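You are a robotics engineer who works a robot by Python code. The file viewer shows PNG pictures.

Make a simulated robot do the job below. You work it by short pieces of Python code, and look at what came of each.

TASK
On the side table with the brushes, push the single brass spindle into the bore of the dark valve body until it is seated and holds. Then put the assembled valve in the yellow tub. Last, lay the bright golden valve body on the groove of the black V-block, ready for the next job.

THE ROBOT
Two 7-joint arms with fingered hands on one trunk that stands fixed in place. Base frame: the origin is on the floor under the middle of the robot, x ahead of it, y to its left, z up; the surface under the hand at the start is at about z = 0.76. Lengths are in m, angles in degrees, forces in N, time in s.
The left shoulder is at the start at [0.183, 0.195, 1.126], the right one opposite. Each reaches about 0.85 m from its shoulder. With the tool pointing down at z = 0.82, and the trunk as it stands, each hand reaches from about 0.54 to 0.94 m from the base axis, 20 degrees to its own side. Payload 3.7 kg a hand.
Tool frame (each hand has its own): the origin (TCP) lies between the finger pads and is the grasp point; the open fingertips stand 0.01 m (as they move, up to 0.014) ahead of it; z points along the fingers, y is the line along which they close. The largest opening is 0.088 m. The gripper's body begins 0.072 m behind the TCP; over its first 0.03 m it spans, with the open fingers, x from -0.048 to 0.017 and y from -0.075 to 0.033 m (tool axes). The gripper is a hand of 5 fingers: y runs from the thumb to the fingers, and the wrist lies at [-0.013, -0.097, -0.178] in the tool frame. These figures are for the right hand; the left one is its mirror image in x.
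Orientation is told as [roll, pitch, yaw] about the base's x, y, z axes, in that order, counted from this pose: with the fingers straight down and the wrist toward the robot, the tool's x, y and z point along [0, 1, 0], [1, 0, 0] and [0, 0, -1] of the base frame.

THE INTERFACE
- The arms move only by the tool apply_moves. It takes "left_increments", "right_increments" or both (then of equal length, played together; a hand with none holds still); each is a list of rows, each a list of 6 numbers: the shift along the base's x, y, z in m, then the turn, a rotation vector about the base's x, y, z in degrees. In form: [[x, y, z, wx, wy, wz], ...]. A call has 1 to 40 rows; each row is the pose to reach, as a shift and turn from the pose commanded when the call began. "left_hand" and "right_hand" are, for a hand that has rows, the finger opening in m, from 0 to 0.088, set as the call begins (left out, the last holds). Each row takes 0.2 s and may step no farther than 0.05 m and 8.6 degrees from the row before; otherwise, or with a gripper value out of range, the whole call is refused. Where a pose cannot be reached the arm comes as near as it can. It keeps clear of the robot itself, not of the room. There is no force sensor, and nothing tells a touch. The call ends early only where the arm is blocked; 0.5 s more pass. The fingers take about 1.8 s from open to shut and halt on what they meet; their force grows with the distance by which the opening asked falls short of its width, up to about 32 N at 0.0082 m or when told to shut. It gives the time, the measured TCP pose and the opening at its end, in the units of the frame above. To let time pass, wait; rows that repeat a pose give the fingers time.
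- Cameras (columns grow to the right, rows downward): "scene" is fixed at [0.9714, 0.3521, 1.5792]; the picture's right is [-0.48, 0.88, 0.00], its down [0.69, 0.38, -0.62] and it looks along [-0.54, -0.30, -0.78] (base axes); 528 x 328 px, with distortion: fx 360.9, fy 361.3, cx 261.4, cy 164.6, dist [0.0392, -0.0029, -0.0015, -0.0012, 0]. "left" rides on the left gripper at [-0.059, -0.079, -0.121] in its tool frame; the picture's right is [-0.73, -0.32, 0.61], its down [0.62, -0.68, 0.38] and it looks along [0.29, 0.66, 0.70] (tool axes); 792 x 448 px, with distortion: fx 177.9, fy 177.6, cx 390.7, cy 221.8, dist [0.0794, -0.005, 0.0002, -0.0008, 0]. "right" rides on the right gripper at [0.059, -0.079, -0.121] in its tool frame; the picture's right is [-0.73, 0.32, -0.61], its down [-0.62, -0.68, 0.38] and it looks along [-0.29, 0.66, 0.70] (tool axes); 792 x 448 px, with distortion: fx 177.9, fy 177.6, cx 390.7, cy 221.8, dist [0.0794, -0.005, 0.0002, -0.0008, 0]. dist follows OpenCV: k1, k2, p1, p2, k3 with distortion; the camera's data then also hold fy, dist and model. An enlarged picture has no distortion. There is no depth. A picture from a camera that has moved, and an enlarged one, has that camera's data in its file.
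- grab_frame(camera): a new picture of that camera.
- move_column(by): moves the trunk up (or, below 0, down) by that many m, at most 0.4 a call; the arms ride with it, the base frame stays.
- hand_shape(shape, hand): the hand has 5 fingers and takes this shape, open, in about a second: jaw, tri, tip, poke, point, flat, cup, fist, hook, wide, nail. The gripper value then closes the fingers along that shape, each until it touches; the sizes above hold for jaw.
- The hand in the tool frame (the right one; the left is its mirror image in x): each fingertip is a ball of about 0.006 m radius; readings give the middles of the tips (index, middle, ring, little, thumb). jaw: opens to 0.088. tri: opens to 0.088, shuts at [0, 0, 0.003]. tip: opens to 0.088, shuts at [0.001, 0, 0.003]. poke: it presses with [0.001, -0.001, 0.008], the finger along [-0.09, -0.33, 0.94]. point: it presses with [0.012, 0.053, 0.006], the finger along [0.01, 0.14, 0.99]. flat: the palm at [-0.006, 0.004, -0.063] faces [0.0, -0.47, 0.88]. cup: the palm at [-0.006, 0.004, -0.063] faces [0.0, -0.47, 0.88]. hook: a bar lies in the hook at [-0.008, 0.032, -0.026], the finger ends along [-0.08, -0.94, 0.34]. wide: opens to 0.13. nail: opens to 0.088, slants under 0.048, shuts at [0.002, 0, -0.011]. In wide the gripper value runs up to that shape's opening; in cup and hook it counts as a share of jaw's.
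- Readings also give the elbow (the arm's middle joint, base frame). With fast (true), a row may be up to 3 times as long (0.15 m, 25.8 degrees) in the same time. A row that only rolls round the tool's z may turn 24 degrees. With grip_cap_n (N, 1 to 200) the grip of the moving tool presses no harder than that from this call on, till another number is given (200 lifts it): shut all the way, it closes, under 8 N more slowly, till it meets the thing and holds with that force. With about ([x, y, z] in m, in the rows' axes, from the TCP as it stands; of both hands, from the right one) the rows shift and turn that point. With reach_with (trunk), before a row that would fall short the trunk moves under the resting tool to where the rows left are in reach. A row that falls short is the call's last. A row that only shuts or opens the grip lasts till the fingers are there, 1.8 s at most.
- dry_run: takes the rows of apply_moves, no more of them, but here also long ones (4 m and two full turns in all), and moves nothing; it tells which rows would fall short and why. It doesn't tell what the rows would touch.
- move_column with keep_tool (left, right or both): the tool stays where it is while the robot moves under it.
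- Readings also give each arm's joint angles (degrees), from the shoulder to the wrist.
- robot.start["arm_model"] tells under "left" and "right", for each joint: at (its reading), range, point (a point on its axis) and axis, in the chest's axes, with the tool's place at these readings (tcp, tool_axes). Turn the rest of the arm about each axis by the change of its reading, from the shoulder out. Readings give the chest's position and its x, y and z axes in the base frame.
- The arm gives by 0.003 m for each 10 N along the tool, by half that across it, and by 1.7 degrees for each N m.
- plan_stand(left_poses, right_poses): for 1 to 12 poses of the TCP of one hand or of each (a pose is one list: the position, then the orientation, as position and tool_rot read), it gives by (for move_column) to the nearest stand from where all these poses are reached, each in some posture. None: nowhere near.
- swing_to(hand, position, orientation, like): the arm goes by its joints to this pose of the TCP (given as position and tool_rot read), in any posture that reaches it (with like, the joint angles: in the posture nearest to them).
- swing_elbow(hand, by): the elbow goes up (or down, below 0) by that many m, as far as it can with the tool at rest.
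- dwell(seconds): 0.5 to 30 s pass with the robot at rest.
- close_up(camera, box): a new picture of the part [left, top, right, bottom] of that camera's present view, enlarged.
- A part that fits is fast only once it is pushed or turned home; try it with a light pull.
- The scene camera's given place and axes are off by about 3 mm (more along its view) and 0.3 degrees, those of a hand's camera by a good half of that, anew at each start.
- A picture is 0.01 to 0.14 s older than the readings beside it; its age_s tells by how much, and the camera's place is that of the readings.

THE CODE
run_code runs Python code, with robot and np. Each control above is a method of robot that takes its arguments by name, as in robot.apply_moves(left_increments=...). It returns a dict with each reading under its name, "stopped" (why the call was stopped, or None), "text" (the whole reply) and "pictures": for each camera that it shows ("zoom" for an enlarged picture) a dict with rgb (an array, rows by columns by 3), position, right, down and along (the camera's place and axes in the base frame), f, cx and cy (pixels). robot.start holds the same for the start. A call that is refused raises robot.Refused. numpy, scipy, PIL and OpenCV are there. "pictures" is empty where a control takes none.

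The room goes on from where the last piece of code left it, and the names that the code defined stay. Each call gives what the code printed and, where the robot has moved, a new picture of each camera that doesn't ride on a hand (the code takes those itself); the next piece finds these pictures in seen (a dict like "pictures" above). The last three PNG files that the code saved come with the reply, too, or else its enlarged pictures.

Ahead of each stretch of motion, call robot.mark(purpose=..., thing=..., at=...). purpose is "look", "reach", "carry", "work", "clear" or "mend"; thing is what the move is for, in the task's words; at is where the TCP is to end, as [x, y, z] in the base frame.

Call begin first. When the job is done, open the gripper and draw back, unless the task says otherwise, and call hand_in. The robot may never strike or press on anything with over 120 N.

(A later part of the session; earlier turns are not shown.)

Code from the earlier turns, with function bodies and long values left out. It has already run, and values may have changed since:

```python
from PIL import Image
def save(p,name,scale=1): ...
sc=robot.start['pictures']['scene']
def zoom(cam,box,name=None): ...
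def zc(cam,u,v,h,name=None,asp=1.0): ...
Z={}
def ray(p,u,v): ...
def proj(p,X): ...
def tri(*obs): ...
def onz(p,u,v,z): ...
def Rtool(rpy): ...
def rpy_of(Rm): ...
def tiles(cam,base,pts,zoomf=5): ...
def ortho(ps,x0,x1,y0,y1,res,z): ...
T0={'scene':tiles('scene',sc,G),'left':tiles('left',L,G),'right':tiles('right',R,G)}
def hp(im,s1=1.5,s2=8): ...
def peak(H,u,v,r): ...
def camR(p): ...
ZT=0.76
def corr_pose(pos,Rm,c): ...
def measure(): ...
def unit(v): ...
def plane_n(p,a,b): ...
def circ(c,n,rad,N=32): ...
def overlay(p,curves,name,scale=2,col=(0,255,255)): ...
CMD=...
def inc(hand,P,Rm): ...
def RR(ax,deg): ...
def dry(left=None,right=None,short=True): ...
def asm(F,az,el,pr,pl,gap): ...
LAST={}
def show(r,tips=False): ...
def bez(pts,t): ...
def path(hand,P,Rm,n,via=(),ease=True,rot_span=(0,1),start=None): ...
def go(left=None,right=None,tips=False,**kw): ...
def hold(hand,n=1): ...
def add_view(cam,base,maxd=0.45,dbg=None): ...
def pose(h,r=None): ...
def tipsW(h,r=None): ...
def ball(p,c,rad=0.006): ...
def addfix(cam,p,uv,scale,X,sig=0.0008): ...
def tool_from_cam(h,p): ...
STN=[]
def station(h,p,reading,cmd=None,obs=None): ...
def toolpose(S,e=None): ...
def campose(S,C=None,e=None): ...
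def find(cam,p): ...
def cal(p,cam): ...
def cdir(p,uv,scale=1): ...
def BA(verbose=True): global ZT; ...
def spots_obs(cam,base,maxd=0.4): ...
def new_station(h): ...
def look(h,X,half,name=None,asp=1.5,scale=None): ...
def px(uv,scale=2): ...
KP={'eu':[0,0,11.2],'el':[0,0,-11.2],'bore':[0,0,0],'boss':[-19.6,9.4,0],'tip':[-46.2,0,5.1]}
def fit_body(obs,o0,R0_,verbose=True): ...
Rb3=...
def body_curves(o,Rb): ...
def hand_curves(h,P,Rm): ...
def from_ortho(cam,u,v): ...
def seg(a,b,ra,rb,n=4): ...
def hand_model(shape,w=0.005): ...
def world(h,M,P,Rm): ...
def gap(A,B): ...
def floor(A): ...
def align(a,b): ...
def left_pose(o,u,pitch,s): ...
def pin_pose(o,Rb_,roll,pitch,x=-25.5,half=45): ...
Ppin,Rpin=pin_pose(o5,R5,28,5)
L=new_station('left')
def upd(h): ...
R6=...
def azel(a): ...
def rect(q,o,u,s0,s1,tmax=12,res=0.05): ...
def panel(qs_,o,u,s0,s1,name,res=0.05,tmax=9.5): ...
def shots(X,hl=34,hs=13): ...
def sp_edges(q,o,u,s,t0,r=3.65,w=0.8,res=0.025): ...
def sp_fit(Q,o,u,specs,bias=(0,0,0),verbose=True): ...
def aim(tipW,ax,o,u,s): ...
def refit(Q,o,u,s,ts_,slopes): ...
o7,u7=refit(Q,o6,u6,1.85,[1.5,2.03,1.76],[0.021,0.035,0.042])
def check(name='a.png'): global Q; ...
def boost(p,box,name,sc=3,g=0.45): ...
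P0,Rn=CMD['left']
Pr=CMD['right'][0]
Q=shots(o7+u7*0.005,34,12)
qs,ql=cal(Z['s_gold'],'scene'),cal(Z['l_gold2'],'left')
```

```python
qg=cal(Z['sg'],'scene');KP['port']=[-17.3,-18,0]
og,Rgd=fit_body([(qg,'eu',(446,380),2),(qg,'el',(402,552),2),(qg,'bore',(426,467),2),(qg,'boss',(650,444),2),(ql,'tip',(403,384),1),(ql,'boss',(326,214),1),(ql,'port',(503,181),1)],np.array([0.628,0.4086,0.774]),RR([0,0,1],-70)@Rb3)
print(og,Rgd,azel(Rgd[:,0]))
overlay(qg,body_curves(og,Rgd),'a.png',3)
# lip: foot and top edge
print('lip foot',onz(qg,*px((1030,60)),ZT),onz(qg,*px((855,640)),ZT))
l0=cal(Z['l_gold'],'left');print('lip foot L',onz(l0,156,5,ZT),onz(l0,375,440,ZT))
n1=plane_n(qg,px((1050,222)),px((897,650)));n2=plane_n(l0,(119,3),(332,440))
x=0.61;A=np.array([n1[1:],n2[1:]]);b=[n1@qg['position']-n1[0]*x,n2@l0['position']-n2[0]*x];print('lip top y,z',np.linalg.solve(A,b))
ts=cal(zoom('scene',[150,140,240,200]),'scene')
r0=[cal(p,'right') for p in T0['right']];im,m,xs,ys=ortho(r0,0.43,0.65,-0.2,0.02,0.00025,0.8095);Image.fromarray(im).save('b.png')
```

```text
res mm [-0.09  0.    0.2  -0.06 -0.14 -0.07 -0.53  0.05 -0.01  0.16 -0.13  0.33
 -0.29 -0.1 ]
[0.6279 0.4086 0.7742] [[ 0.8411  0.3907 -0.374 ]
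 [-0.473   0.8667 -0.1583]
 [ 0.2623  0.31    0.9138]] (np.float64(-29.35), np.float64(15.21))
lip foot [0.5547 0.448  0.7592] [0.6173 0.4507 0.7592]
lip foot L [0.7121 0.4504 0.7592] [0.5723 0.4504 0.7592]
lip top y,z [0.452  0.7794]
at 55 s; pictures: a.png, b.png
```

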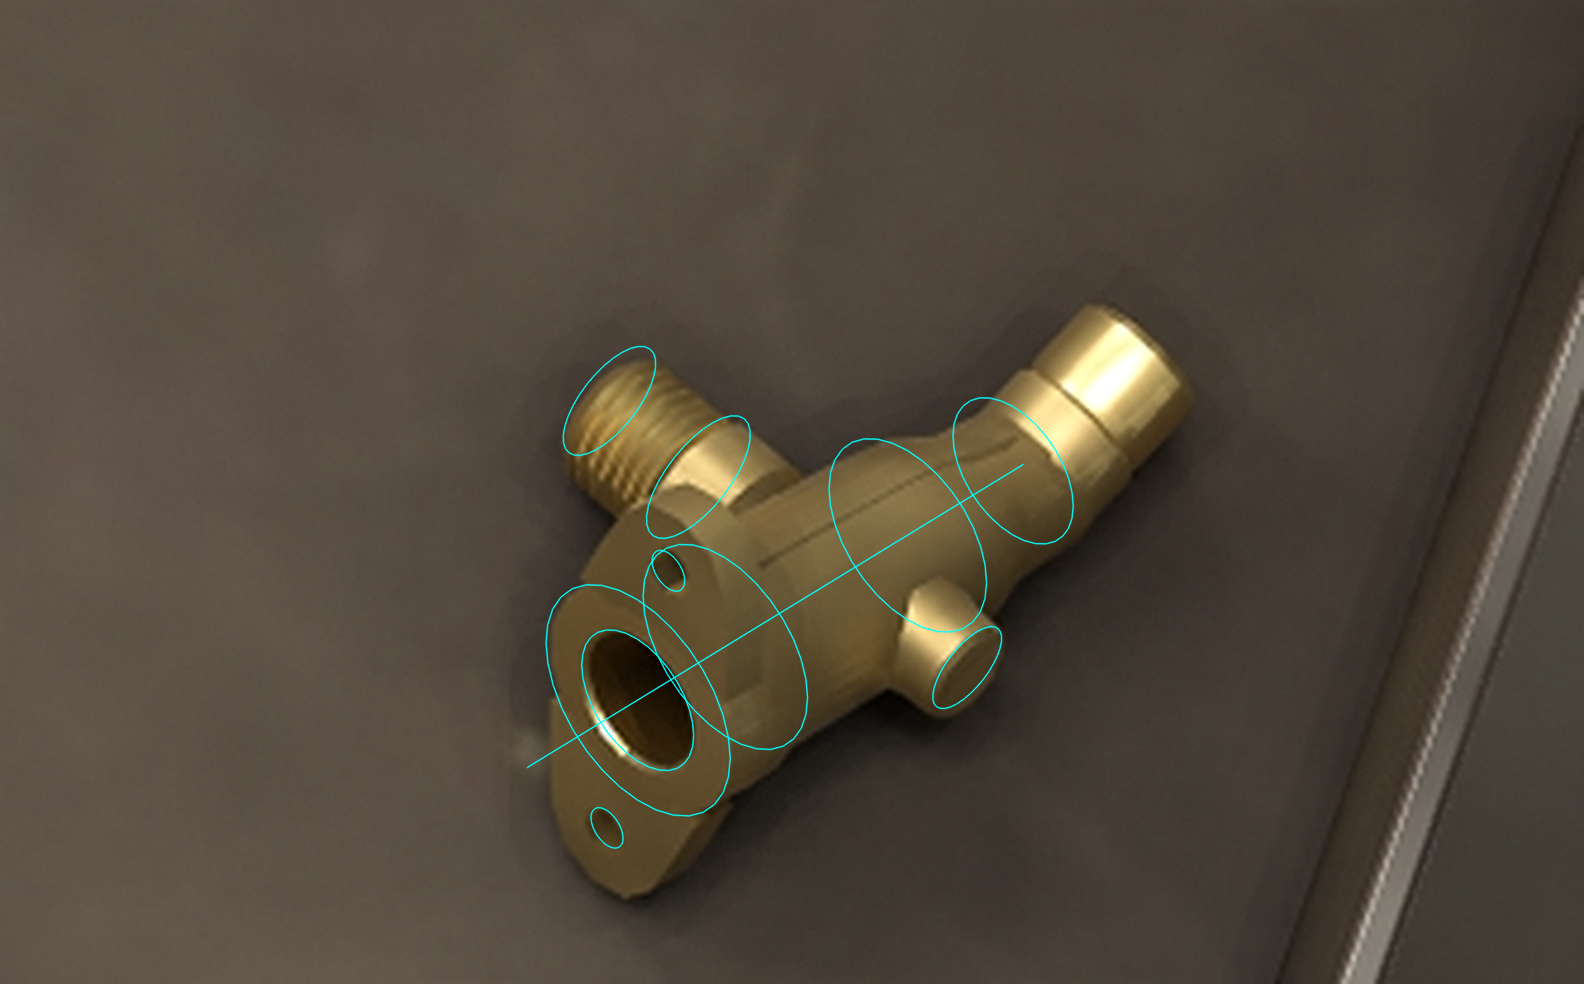

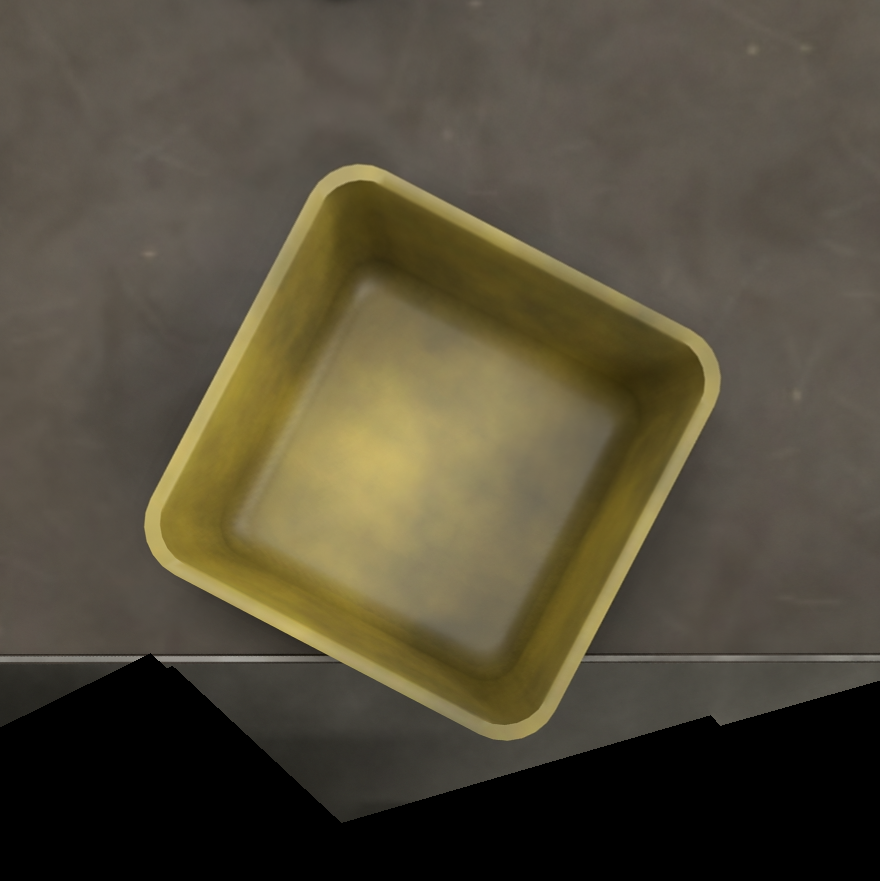

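```python
TUB=np.array([0.537,-0.088]);VB=np.array([0.7051,-0.0703]);vaz=22.5
Pgd=og+Rgd@[-0.0065,0,0]
for yaw in(-29,61,16):
  for roll,pit in[(8,0),(0,0)]:
    Rm=Rtool([roll,pit,yaw]);print('tub',yaw,roll,end=': ');dry(right=[(np.array([0.63,0.125,0.85]),Rtool([8,0,28])),(np.array([*TUB,0.85]),Rm),(np.array([*TUB,0.775]),Rm)])
for y1,y2 in[(61,-67.5),(-119,-67.5),(61,112.5)]:
    print('gold',y1,y2,end=': ')
    dry(left=[(np.array([0.61,0.2,0.83]),Rtool([0,-10,19])),(Pgd+[0,0,0.05],Rtool([0,0,y1])),(Pgd,Rtool([0,0,y1])),(Pgd+[0,0,0.06],Rtool([0,0,y1])),(np.array([*VB,0.84]),Rtool([0,0,y2])),(np.array([*VB,0.785]),Rtool([0,0,y2]))],right=[(np.array([0.63,0.125,0.85]),Rtool([8,0,28]))]+[(np.array([0.55,-0.25,0.93]),Rtool([0,0,30]))]*5)
save(sc,'a.png',3)
```

```text
tub -29 8: every row is in reach
tub -29 0: every row is in reach
tub 61 8: every row is in reach
tub 61 0: every row is in reach
tub 16 8: every row is in reach
tub 16 0: every row is in reach
gold 61 -67.5: every row is in reach
gold -119 -67.5: every row is in reach
gold 61 112.5: left hand would fall short: row 5, 6 (row 5: joint 2, 6 at its end (1 is at the shoulder); short by 0.027 m and 3.0 degrees; the last pose is in reach with the trunk moved by -0.05 m; with reach_with the robot looks for a place from which the rows are in reach)
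at 55 s; pictures: scene, a.png
```

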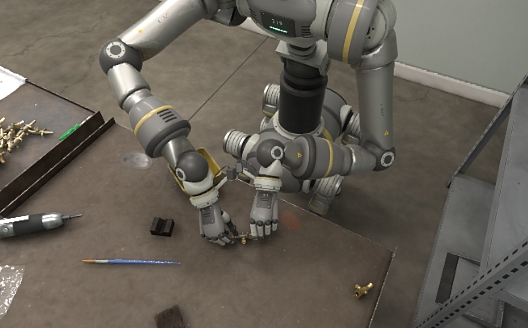

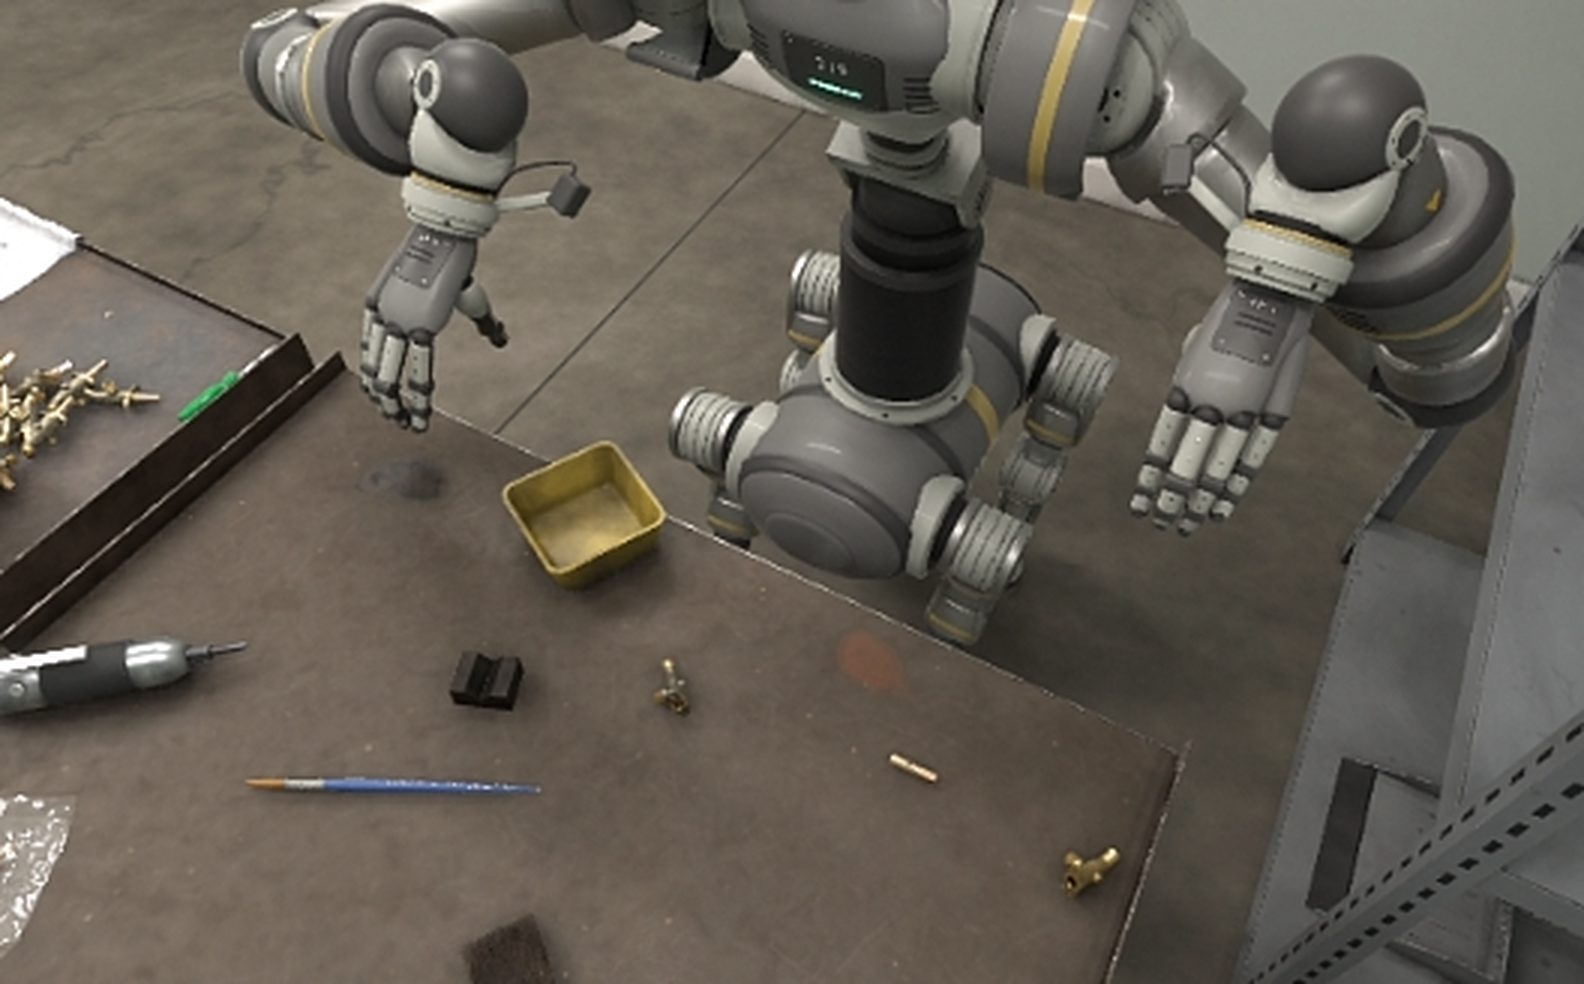

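```python
s0=cal(sc,'scene');print('rack rear foot',onz(s0,1346/3,558/3,0.0))
# front upright: vertical line seen in scene and in the first left picture
l00=dict(T0['left'][0]);l00.update(f=177.9,fy=177.6,cx=390.7,cy=221.8,dist=np.array([0.0794,-0.005,0.0002,-0.0008,0]));l00=cal(l00,'left')
print('rack front foot (left cam)',onz(l00,955/2,720/2,0.0))
for z in(0,0.5,1.0): print(z,onz(s0,1250/3,980/3,z),onz(s0,1584/3,715/3,z))
o8=o7+u7*0.0062
Rv=Rtool([8,0,azel(u7)[0]-90]);Pv=o8-u7*0.0065-Rv@np.array([0.0005,0,0.003])
preV=Pv+[0,0,0.028]
Rgl=Rtool([0,0,azel(Rgd[:,0])[0]+90]);preG=Pgd+[0,0,0.045]
P0,Rn=CMD['left'];Pr=CMD['right'][0]
pl=hold('left',2)+path('left',preG,Rgl,14,via=[P0+u7*0.03+[0,0,0.05],preG+[-0.01,-0.06,0.03]],rot_span=(0.1,1))
pr=path('right',Pr+[0,0,0.012],Rpin,4);pr+=path('right',preV,Rv,9,via=[Pr+[0,0,0.036]],start=pr[-1],rot_span=(0.1,1));pr+=[pr[-1]]*3
print([gap(world('right',hand_model('tip',0.03),*a),world('left',hand_model('nail',0.02),*b))[0] for a,b in zip(pr,pl)])
dry(pl,pr)
```

```text
rack rear foot [-0.4755  0.688   0.    ]
rack front foot (left cam) [0.3863 0.6808 0.    ]
0 [0.306  0.7169 0.    ] [-0.3464  1.0707 -0.    ]
0.5 [0.516  0.6015 0.5   ] [0.0707 0.843  0.5   ]
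1.0 [0.726  0.4861 1.    ] [0.4878 0.6153 1.    ]
[43, 43, 46, 46, 38, 27, 13, 7, 19, 43, 70, 96, 120, 141, 151, 157]
every row is in reach
at 55 s; pictures: scene
```

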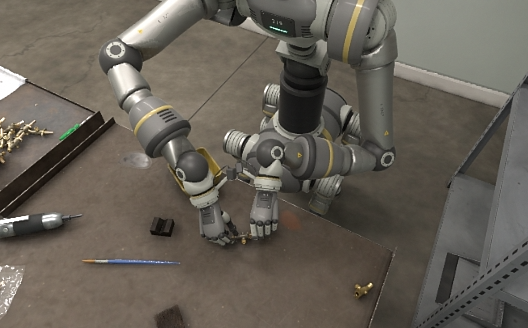

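```python
pr=path('right',Pr+[0,0,0.014],Rpin,6);pr+=path('right',preV,Rv,10,via=[Pr+[0,0,0.036]],start=pr[-1],rot_span=(0.1,1))
print([gap(world('right',hand_model('tip',0.03),*a),world('left',hand_model('nail',0.02),*b))[0] for a,b in zip(pr,pl)])
robot.mark(purpose='clear',thing='assembled valve',at=[float(x) for x in preG])
r=go(pl,pr,True,left_hand=0.024,right_hand=0.030)
upd('right');upd('left');BA(False)
Z['r8']=look('right',o8,30,'a.png',1.77);Z['s8']=look('scene',o8,16,'b.png');Z['l8']=look('left',Pgd,34,'c.png')
```

```text
[43, 43, 47, 45, 37, 28, 21, 28, 42, 64, 88, 111, 131, 146, 155, 157]
t 58.9 stopped None
left [0.6225, 0.4128, 0.8174] [0.1, 0.0, 60.6] w 0.0239 err mm [ 0.1  1.1 -0.1] j [42.6, 34.7, -2.8, 107.7, 2.9, -103.8, 60.7]
  tips [[-0.0015, 0.0177, -0.0107], [0.0081, -0.0033, -0.0398], [0.0205, -0.0051, -0.0472], [0.031, -0.0069, -0.0519], [-0.0008, -0.019, -0.0106]]
right [0.6258, 0.1265, 0.8066] [8.1, 0.0, 27.7] w 0.0288 err mm [ 1.1 -0.1  1.1] j [111.8, 12.3, -109.5, 97.2, -134.8, 49.7, -98.7]
  tips [[0.0001, 0.021, 0.0026], [-0.0071, -0.0036, -0.0406], [-0.0201, -0.006, -0.0466], [-0.0298, -0.0069, -0.0519], [0.0002, -0.022, 0.0028]]
right 11 spots
left 5 spots
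at 59 s; pictures: scene, a.png, b.png, c.png
```

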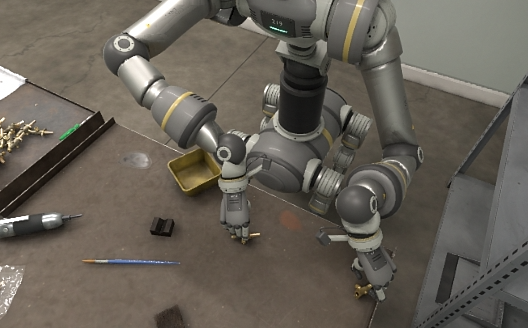

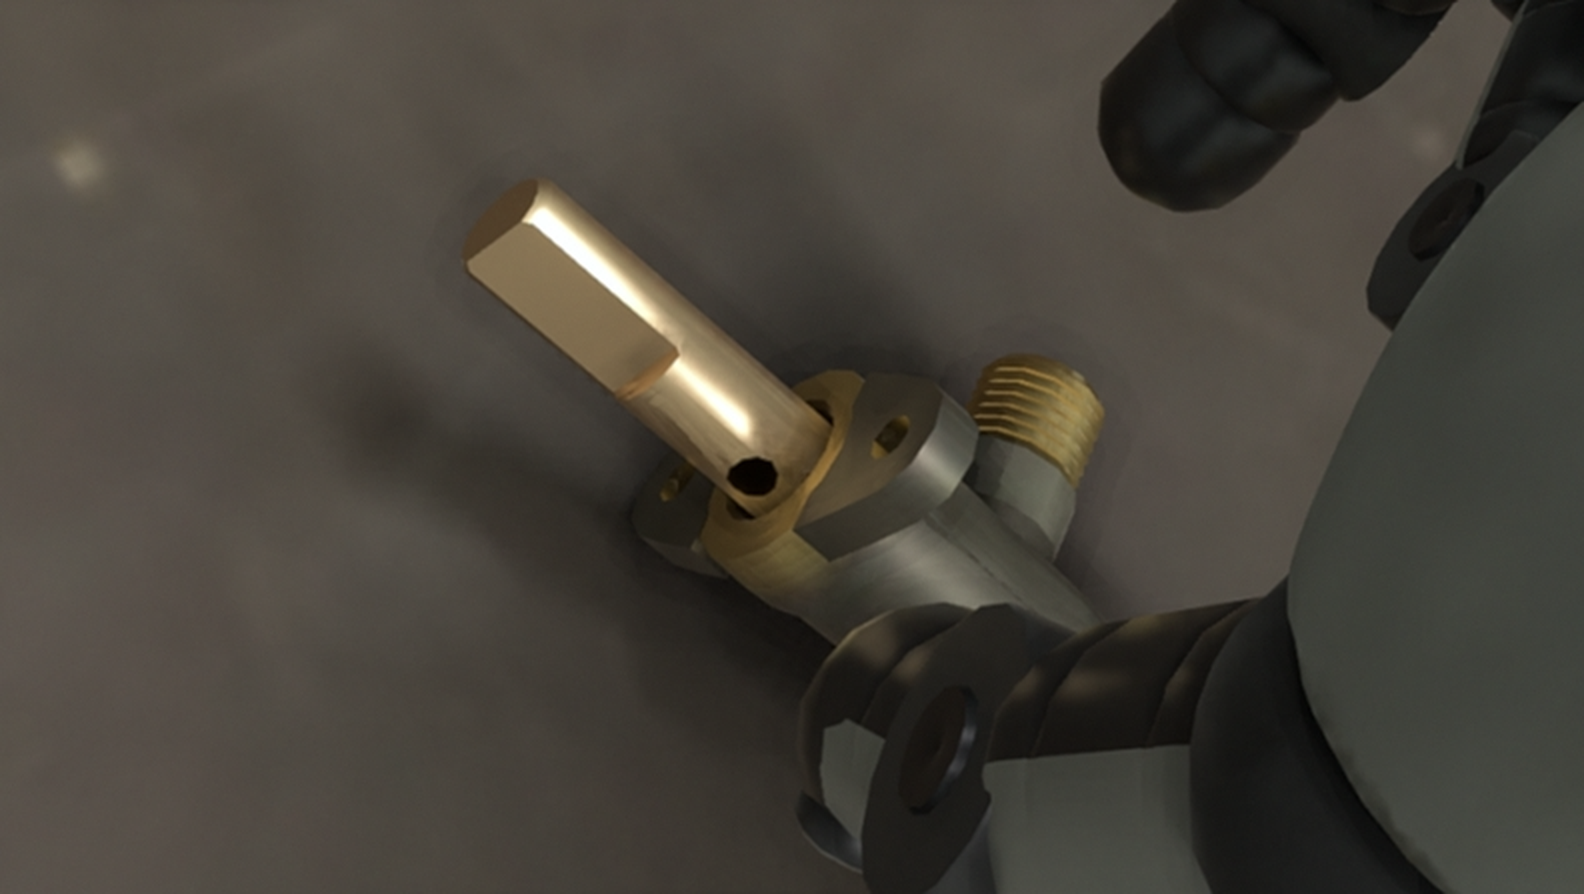

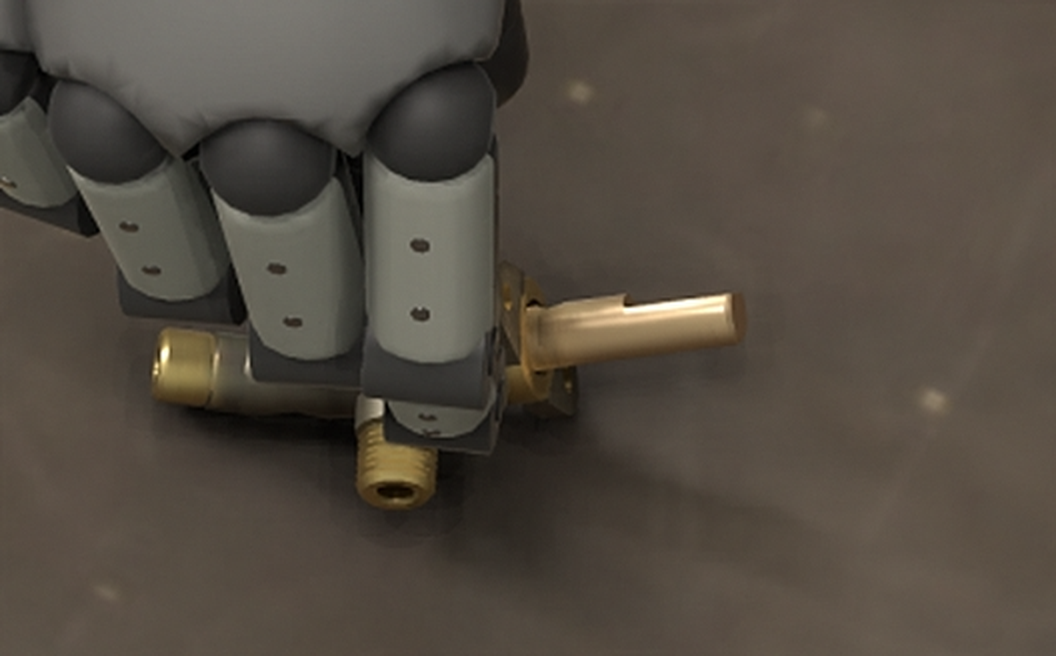

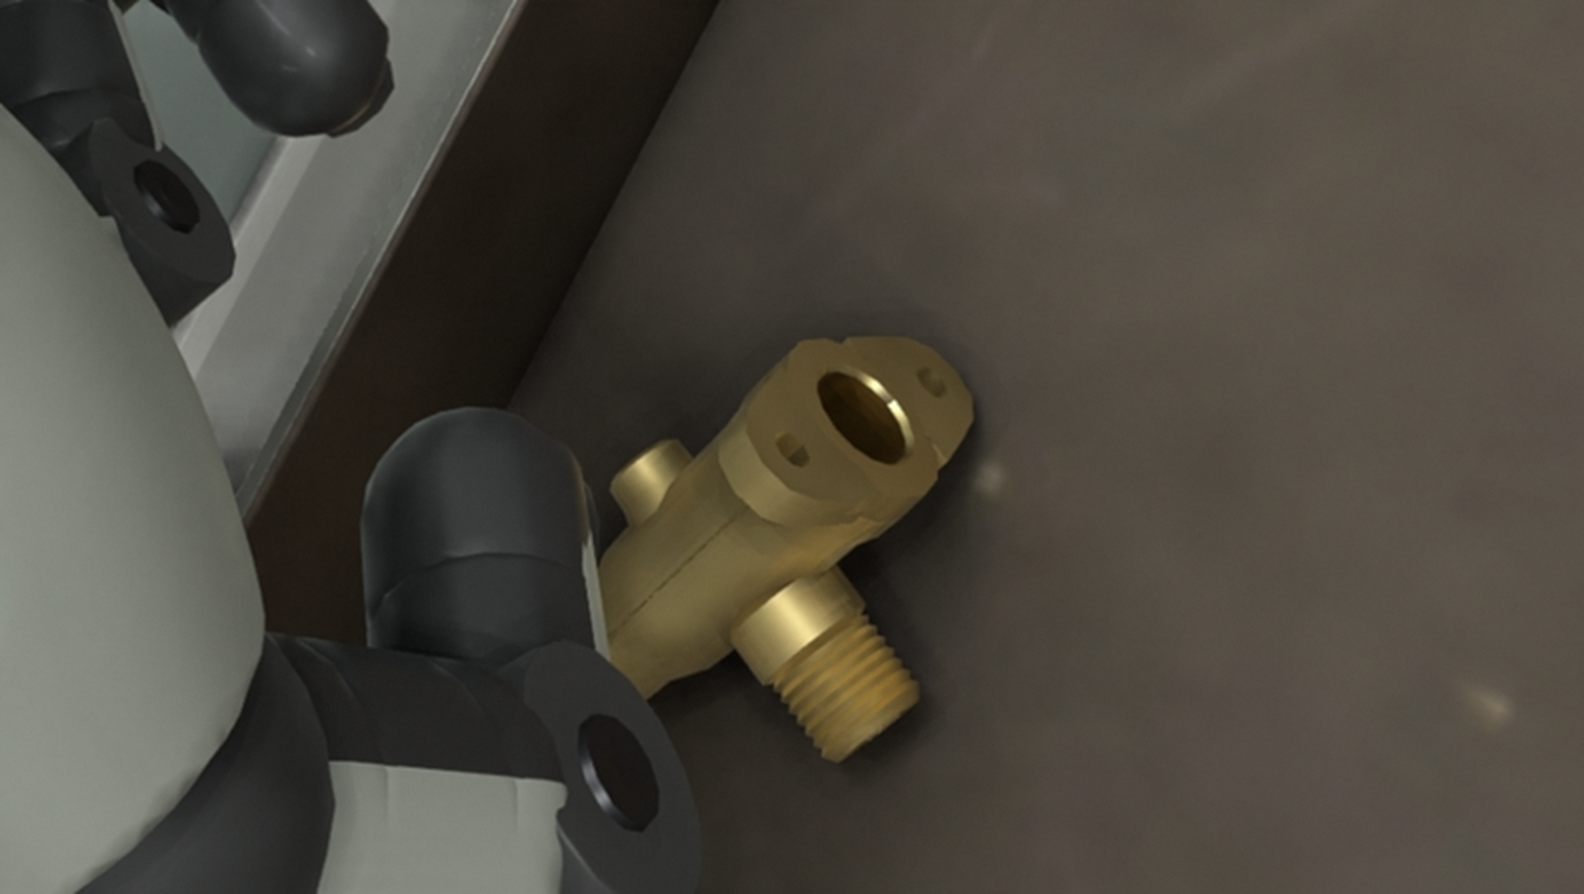

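```python
qr,qs,ql=cal(Z['r8'],'right'),cal(Z['s8'],'scene'),cal(Z['l8'],'left')
KP['spend']=[25.2,0,0]
o9,R9=fit_body([(qr,'eu',(891,437),2),(qr,'el',(676,483),2),(qr,'spend',(500,222),2),(qs,'el',(568,385),2),(qs,'eu',(508,291),2),(qs,'spend',(738,318),2),(qs,'port',(394,491),2),(qs,'tip',(160,366),2)],o8,RR(u7,-30)@R6)
print(o9,R9,azel(R9[:,0]))
og,Rgd=fit_body([(qg,'eu',(446,380),2),(qg,'el',(402,552),2),(qg,'bore',(426,467),2),(qg,'boss',(650,444),2),(ql,'eu',(792,450),2),(ql,'el',(932,381),2),(ql,'bore',(866,415),2)],og,Rgd)
print(og,Rgd,azel(Rgd[:,0]))
overlay(qr,body_curves(o9,R9),'a.png');overlay(ql,body_curves(og,Rgd),'b.png')
for h in('right','left'):
    i=find(h,Z[h[0]+'8']);print(h,(toolpose(STN[i])[0]-CMD[h][0])*1000)
```

```text
res mm [-0.27  0.25 -0.05 -0.32 -0.24 -0.31 -0.05 -0.24 -0.18  0.42  0.22 -0.47
 -0.44  0.35 -0.23 -0.16]
[0.621  0.1335 0.7743] [[-0.4414 -0.8887  0.1238]
 [ 0.8438 -0.4581 -0.2796]
 [ 0.3052 -0.0189  0.9521]] (np.float64(117.62), np.float64(17.77))
res mm [-0.16 -0.05  0.22  0.13 -0.17 -0.   -0.5   0.27 -0.11 -0.07 -0.3   0.28
 -0.26  0.03]
[0.6279 0.4086 0.7741] [[ 0.8355  0.3923 -0.3847]
 [-0.4805  0.8614 -0.165 ]
 [ 0.2667  0.3227  0.9082]] (np.float64(-29.9), np.float64(15.47))
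right [-0.0871 -0.4414  0.2497]
left [0.1131 1.0196 0.5078]
at 59 s; pictures: a.png, b.png
```

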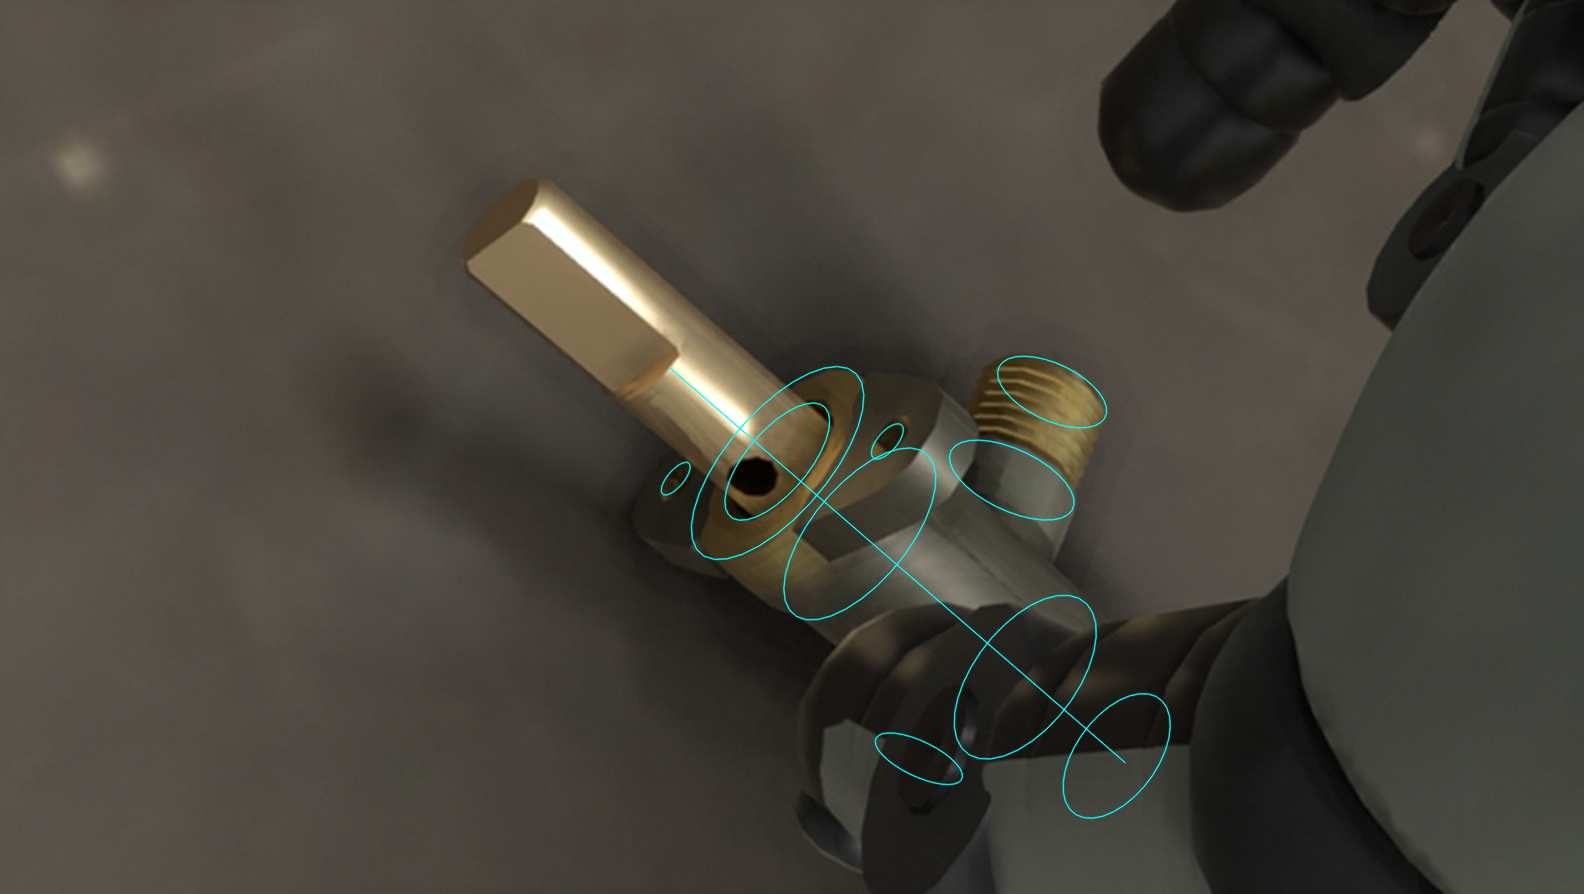

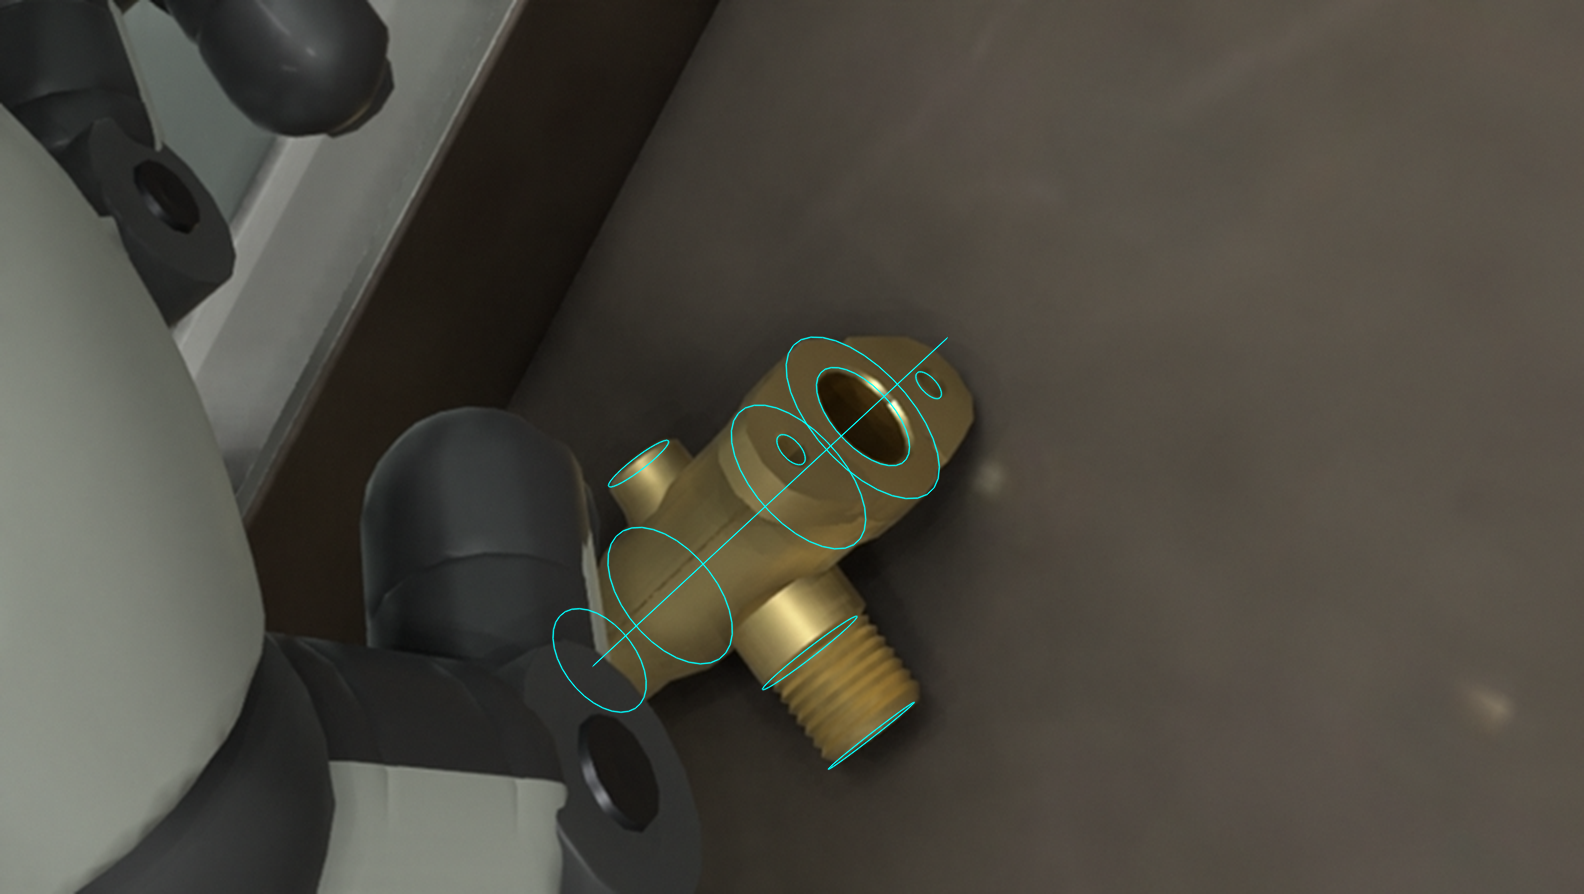

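```python
Rv=Rtool([10,0,azel(R9[:,0])[0]-90]);Pv=o9-R9[:,0]*0.0057-Rv@np.array([0.0003,-0.0004,0.003])+[0,0.0003,-0.0008]
robot.mark(purpose='reach',thing='assembled valve',at=[float(x) for x in Pv])
r=go(right=path('right',Pv,Rv,5,via=[Pv+[0,0,0.012]]),right_hand=0.026,tips=True)
upd('right');BA(False);Z['r9']=look('right',o9,34,None,1.77);i=find('right',Z['r9'])
P,Rm=toolpose(STN[i]);tw=P+np.array(LAST['right_fingertips'])[[0,4]]@Rm.T;print('tips in body',(tw-o9)@R9*1000,(P-CMD['right'][0])*1000)
q=cal(Z['r9'],'right');overlay(q,body_curves(o9,R9)+[ball(q,c) for c in tw],'a.png')
```

```text
t 60.3 stopped None
left [0.6227, 0.4128, 0.8169] [0.0, -0.1, 60.5] w 0.0239 err mm [ 0.3  1.1 -0.6] j [42.6, 34.7, -2.9, 107.6, 2.8, -103.7, 60.7]
  tips [[-0.0015, 0.0177, -0.0107], [0.0081, -0.0033, -0.0398], [0.0205, -0.0051, -0.0472], [0.031, -0.0069, -0.0519], [-0.0008, -0.019, -0.0106]]
right [0.625, 0.126, 0.7754] [10.1, 0.1, 27.7] w 0.0266 err mm [ 0.7 -2.4  0.7] j [107.8, 12.1, -110.1, 94.3, -138.0, 46.6, -97.8]
  tips [[0.0, 0.02, 0.0034], [-0.0078, -0.0032, -0.0396], [-0.0212, -0.0062, -0.0453], [-0.0298, -0.0069, -0.0519], [0.0008, -0.0187, 0.0022]]
right 10 spots
tips in body [[ -6.1213 -20.0814  -1.3918]
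 [ -5.1494  18.5812   0.6161]] [-0.2997 -0.3331  0.2524]
at 60 s; pictures: scene, a.png
```

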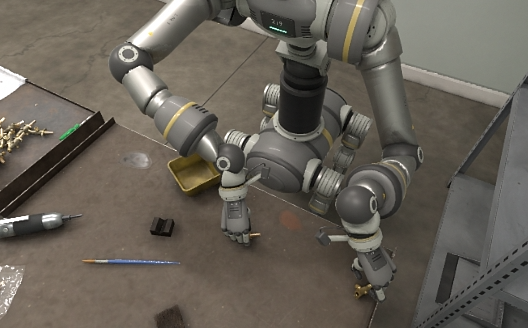

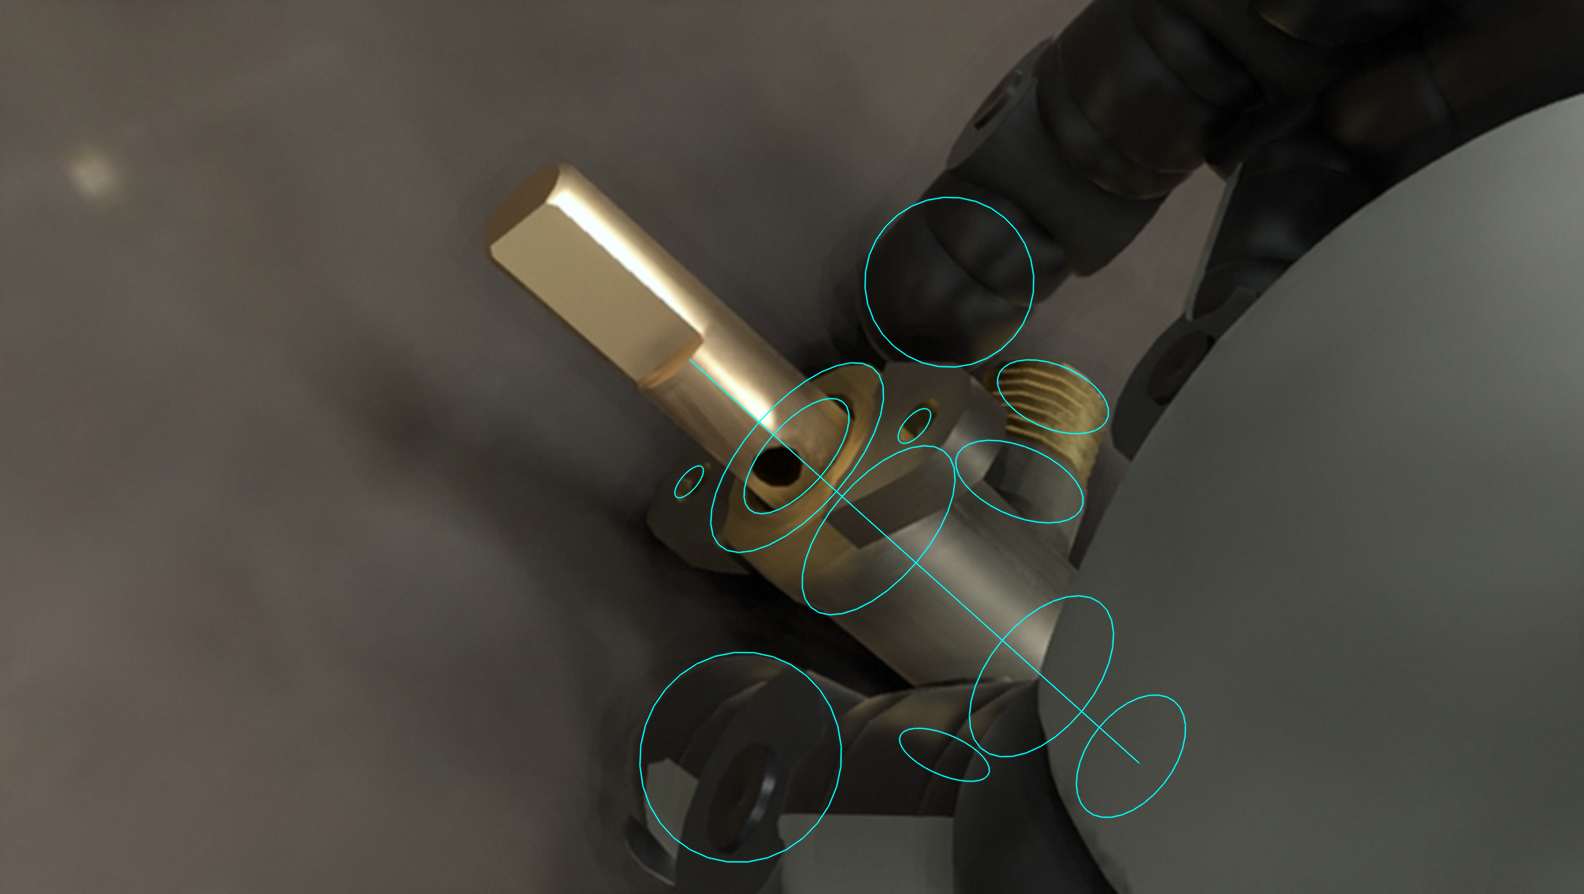

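```python
r=go(right=hold('right',5),right_hand=0.0,grip_cap_n=6,tips=True)
Z['r9']=look('right',o9,34,None,1.77);q=cal(Z['r9'],'right');overlay(q,body_curves(o9,R9),'a.png');look('scene',o9,16,'b.png');
```

```text
t 62.7 stopped None
left [0.6226, 0.4129, 0.8169] [0.0, -0.1, 60.5] w 0.0239 err mm [ 0.2  1.2 -0.6] j [42.6, 34.7, -2.9, 107.6, 2.8, -103.7, 60.7]
  tips [[-0.0015, 0.0177, -0.0107], [0.0081, -0.0033, -0.0398], [0.0205, -0.0051, -0.0472], [0.031, -0.0069, -0.0519], [-0.0008, -0.019, -0.0106]]
right [0.6249, 0.1262, 0.7753] [10.1, 0.1, 27.7] w 0.0085 err mm [ 0.6 -2.2  0.6] j [107.7, 12.0, -110.1, 94.2, -138.1, 46.6, -97.8]
  tips [[0.0014, 0.0103, 0.0036], [-0.0061, -0.0014, -0.0478], [-0.0215, -0.0063, -0.0531], [-0.0298, -0.0053, -0.0577], [0.0006, -0.0123, 0.0013]]
at 63 s; pictures: scene, a.png, b.png
```

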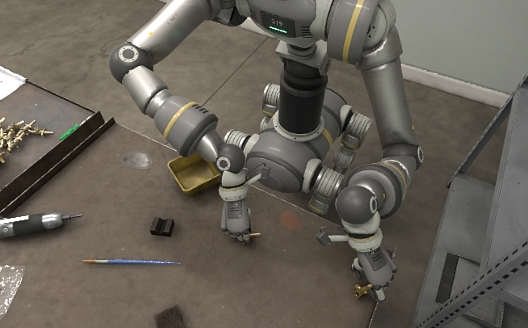

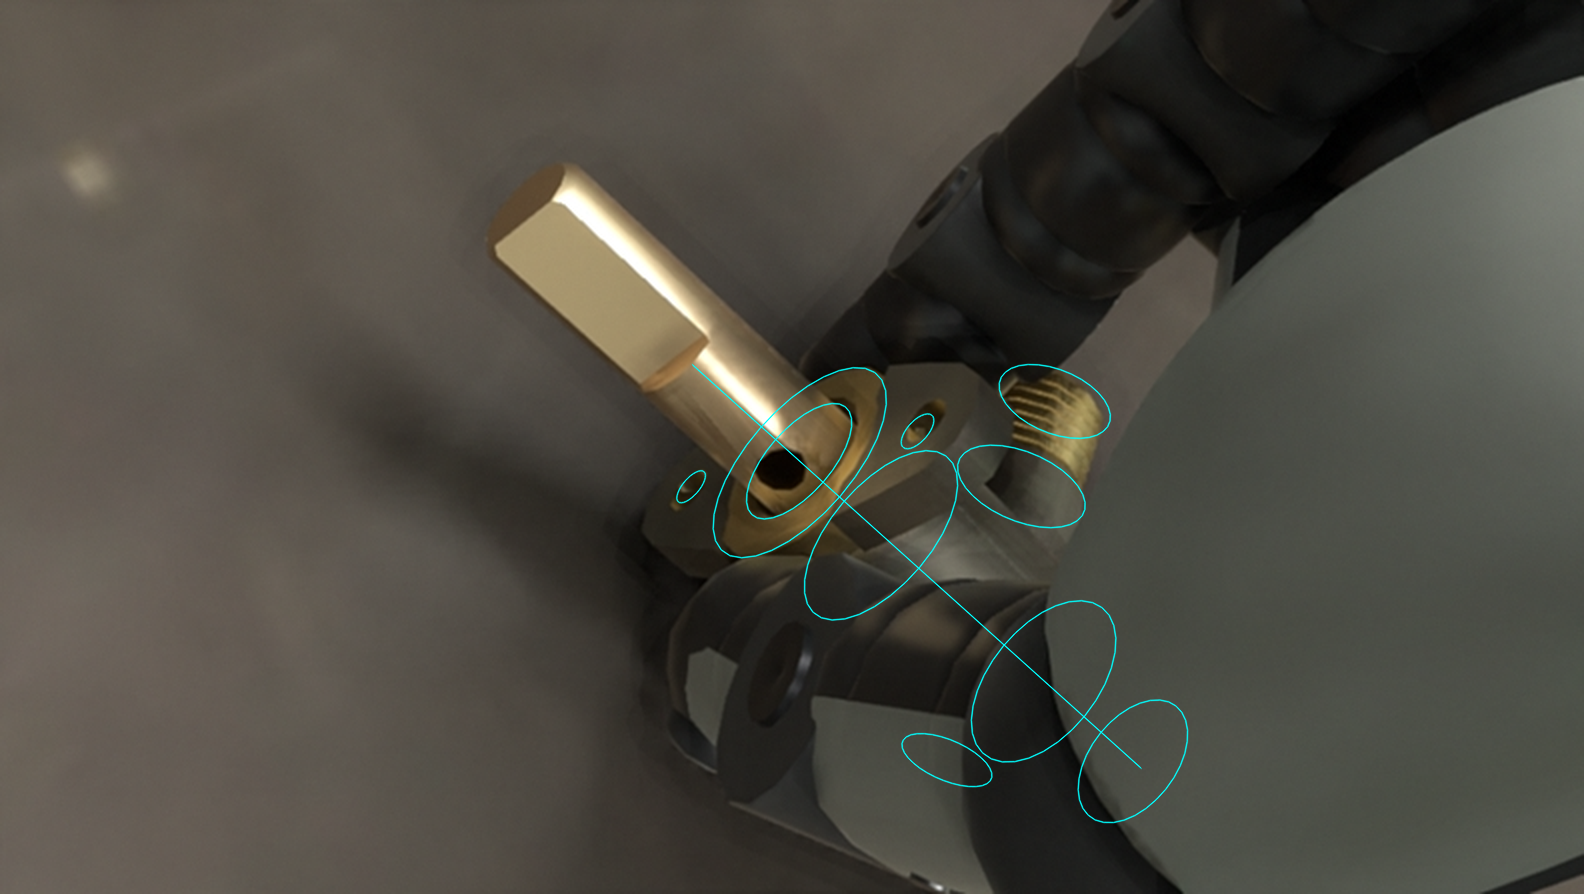

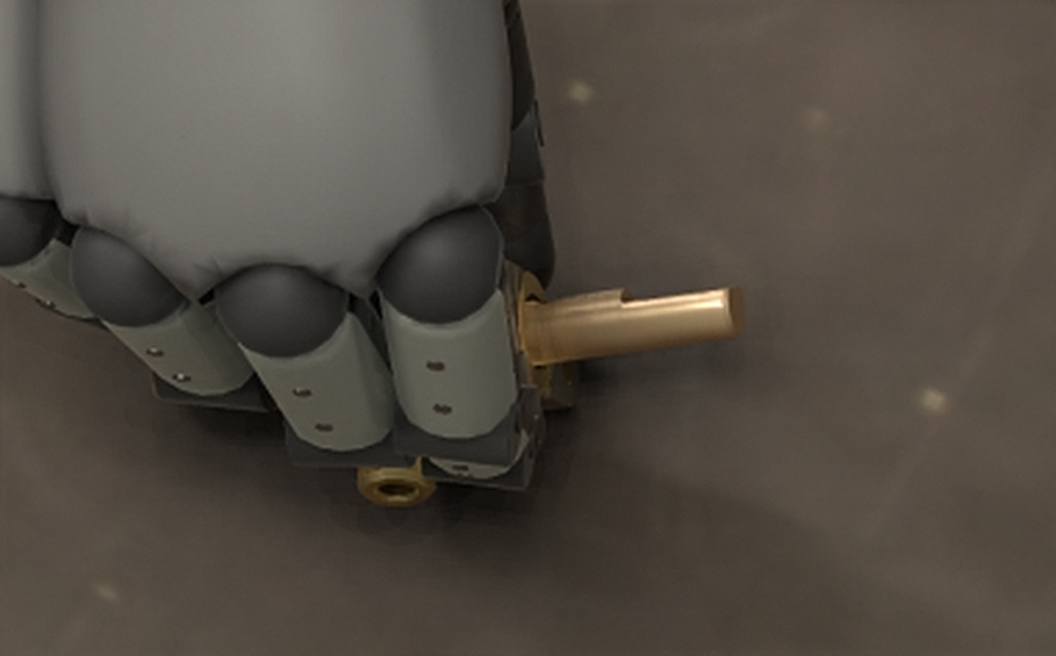

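```python
P0=CMD['right'][0];P1=P0+[-0.004,-0.01,0.04]
robot.mark(purpose='carry',thing='assembled valve',at=[float(TUB[0]),float(TUB[1]),0.78])
r=go(right=path('right',P1,Rv,6,via=[P0+[0,0,0.025]]),tips=True)
look('right',o9+P1-P0,38,'a.png',1.77);look('scene',o9+P1-P0,18,'b.png')
valve_t=[np.r_[Rv.T@(o9+R9@np.array(c)/1000-P0),rad/1000] for c,rad in[((23,0,0),4.5),((-44,0,4),5),((-17,-16,0),5),((-1.7,0,12),4),((-1.7,0,-12),3.5)]]
def tub_gap(P,Rm,w=0.028):
    S=world('right',np.vstack([hand_model('tip',w),valve_t]),P,Rm);c=(S[:,:2]-TUB)@RR([0,0,1],-28.8)[:2,:2]
    zt=0.81;half=0.0535-0.006*np.clip((zt-S[:,2])/0.05,0,1);dh=half-np.abs(c).max(1);dz=np.maximum(S[:,2]-zt,0)
    g=np.where(dz>0,np.hypot(np.where(dh>0,dh,np.maximum(-dh-0.004,0)),dz),dh)-S[:,3];return g.min(),g.argmin()
for yaw in(61,45,28,16,-29):
    Rm=Rtool([10,0,yaw]);best=max((min(tub_gap(np.array([TUB[0]+dx,TUB[1]+dy,z]),Rm)[0] for z in(0.778,0.79,0.805)),dx,dy) for dx in np.arange(-0.02,0.021,0.002) for dy in np.arange(-0.02,0.021,0.002))
    print(yaw,np.round(best,4))
```

```text
t 64.3 stopped None
left [0.6236, 0.4128, 0.8179] [0.0, -0.1, 60.5] w 0.0239 err mm [1.2 1.1 0.4] j [42.6, 34.7, -2.9, 107.6, 2.8, -103.7, 60.7]
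  tips [[-0.0015, 0.0177, -0.0107], [0.0081, -0.0033, -0.0398], [0.0205, -0.0051, -0.0472], [0.031, -0.0069, -0.0519], [-0.0008, -0.019, -0.0106]]
right [0.6193, 0.1174, 0.8145] [10.1, 0.1, 27.7] w 0.0085 err mm [-1.  -1.  -0.2] j [112.0, 15.0, -108.5, 100.0, -134.4, 49.3, -98.4]
  tips [[0.0014, 0.0103, 0.0036], [-0.0069, -0.0025, -0.0485], [-0.0211, -0.0053, -0.0535], [-0.0305, -0.0064, -0.0588], [0.0006, -0.0123, 0.0013]]
61 [ 0.0084 -0.006   0.006 ]
45 [ 0.0082 -0.008   0.008 ]
28 [ 0.0109 -0.008   0.008 ]
16 [ 0.0119 -0.004   0.01  ]
-29 [0.0084 0.006  0.006 ]
at 64 s; pictures: scene, a.png, b.png
```

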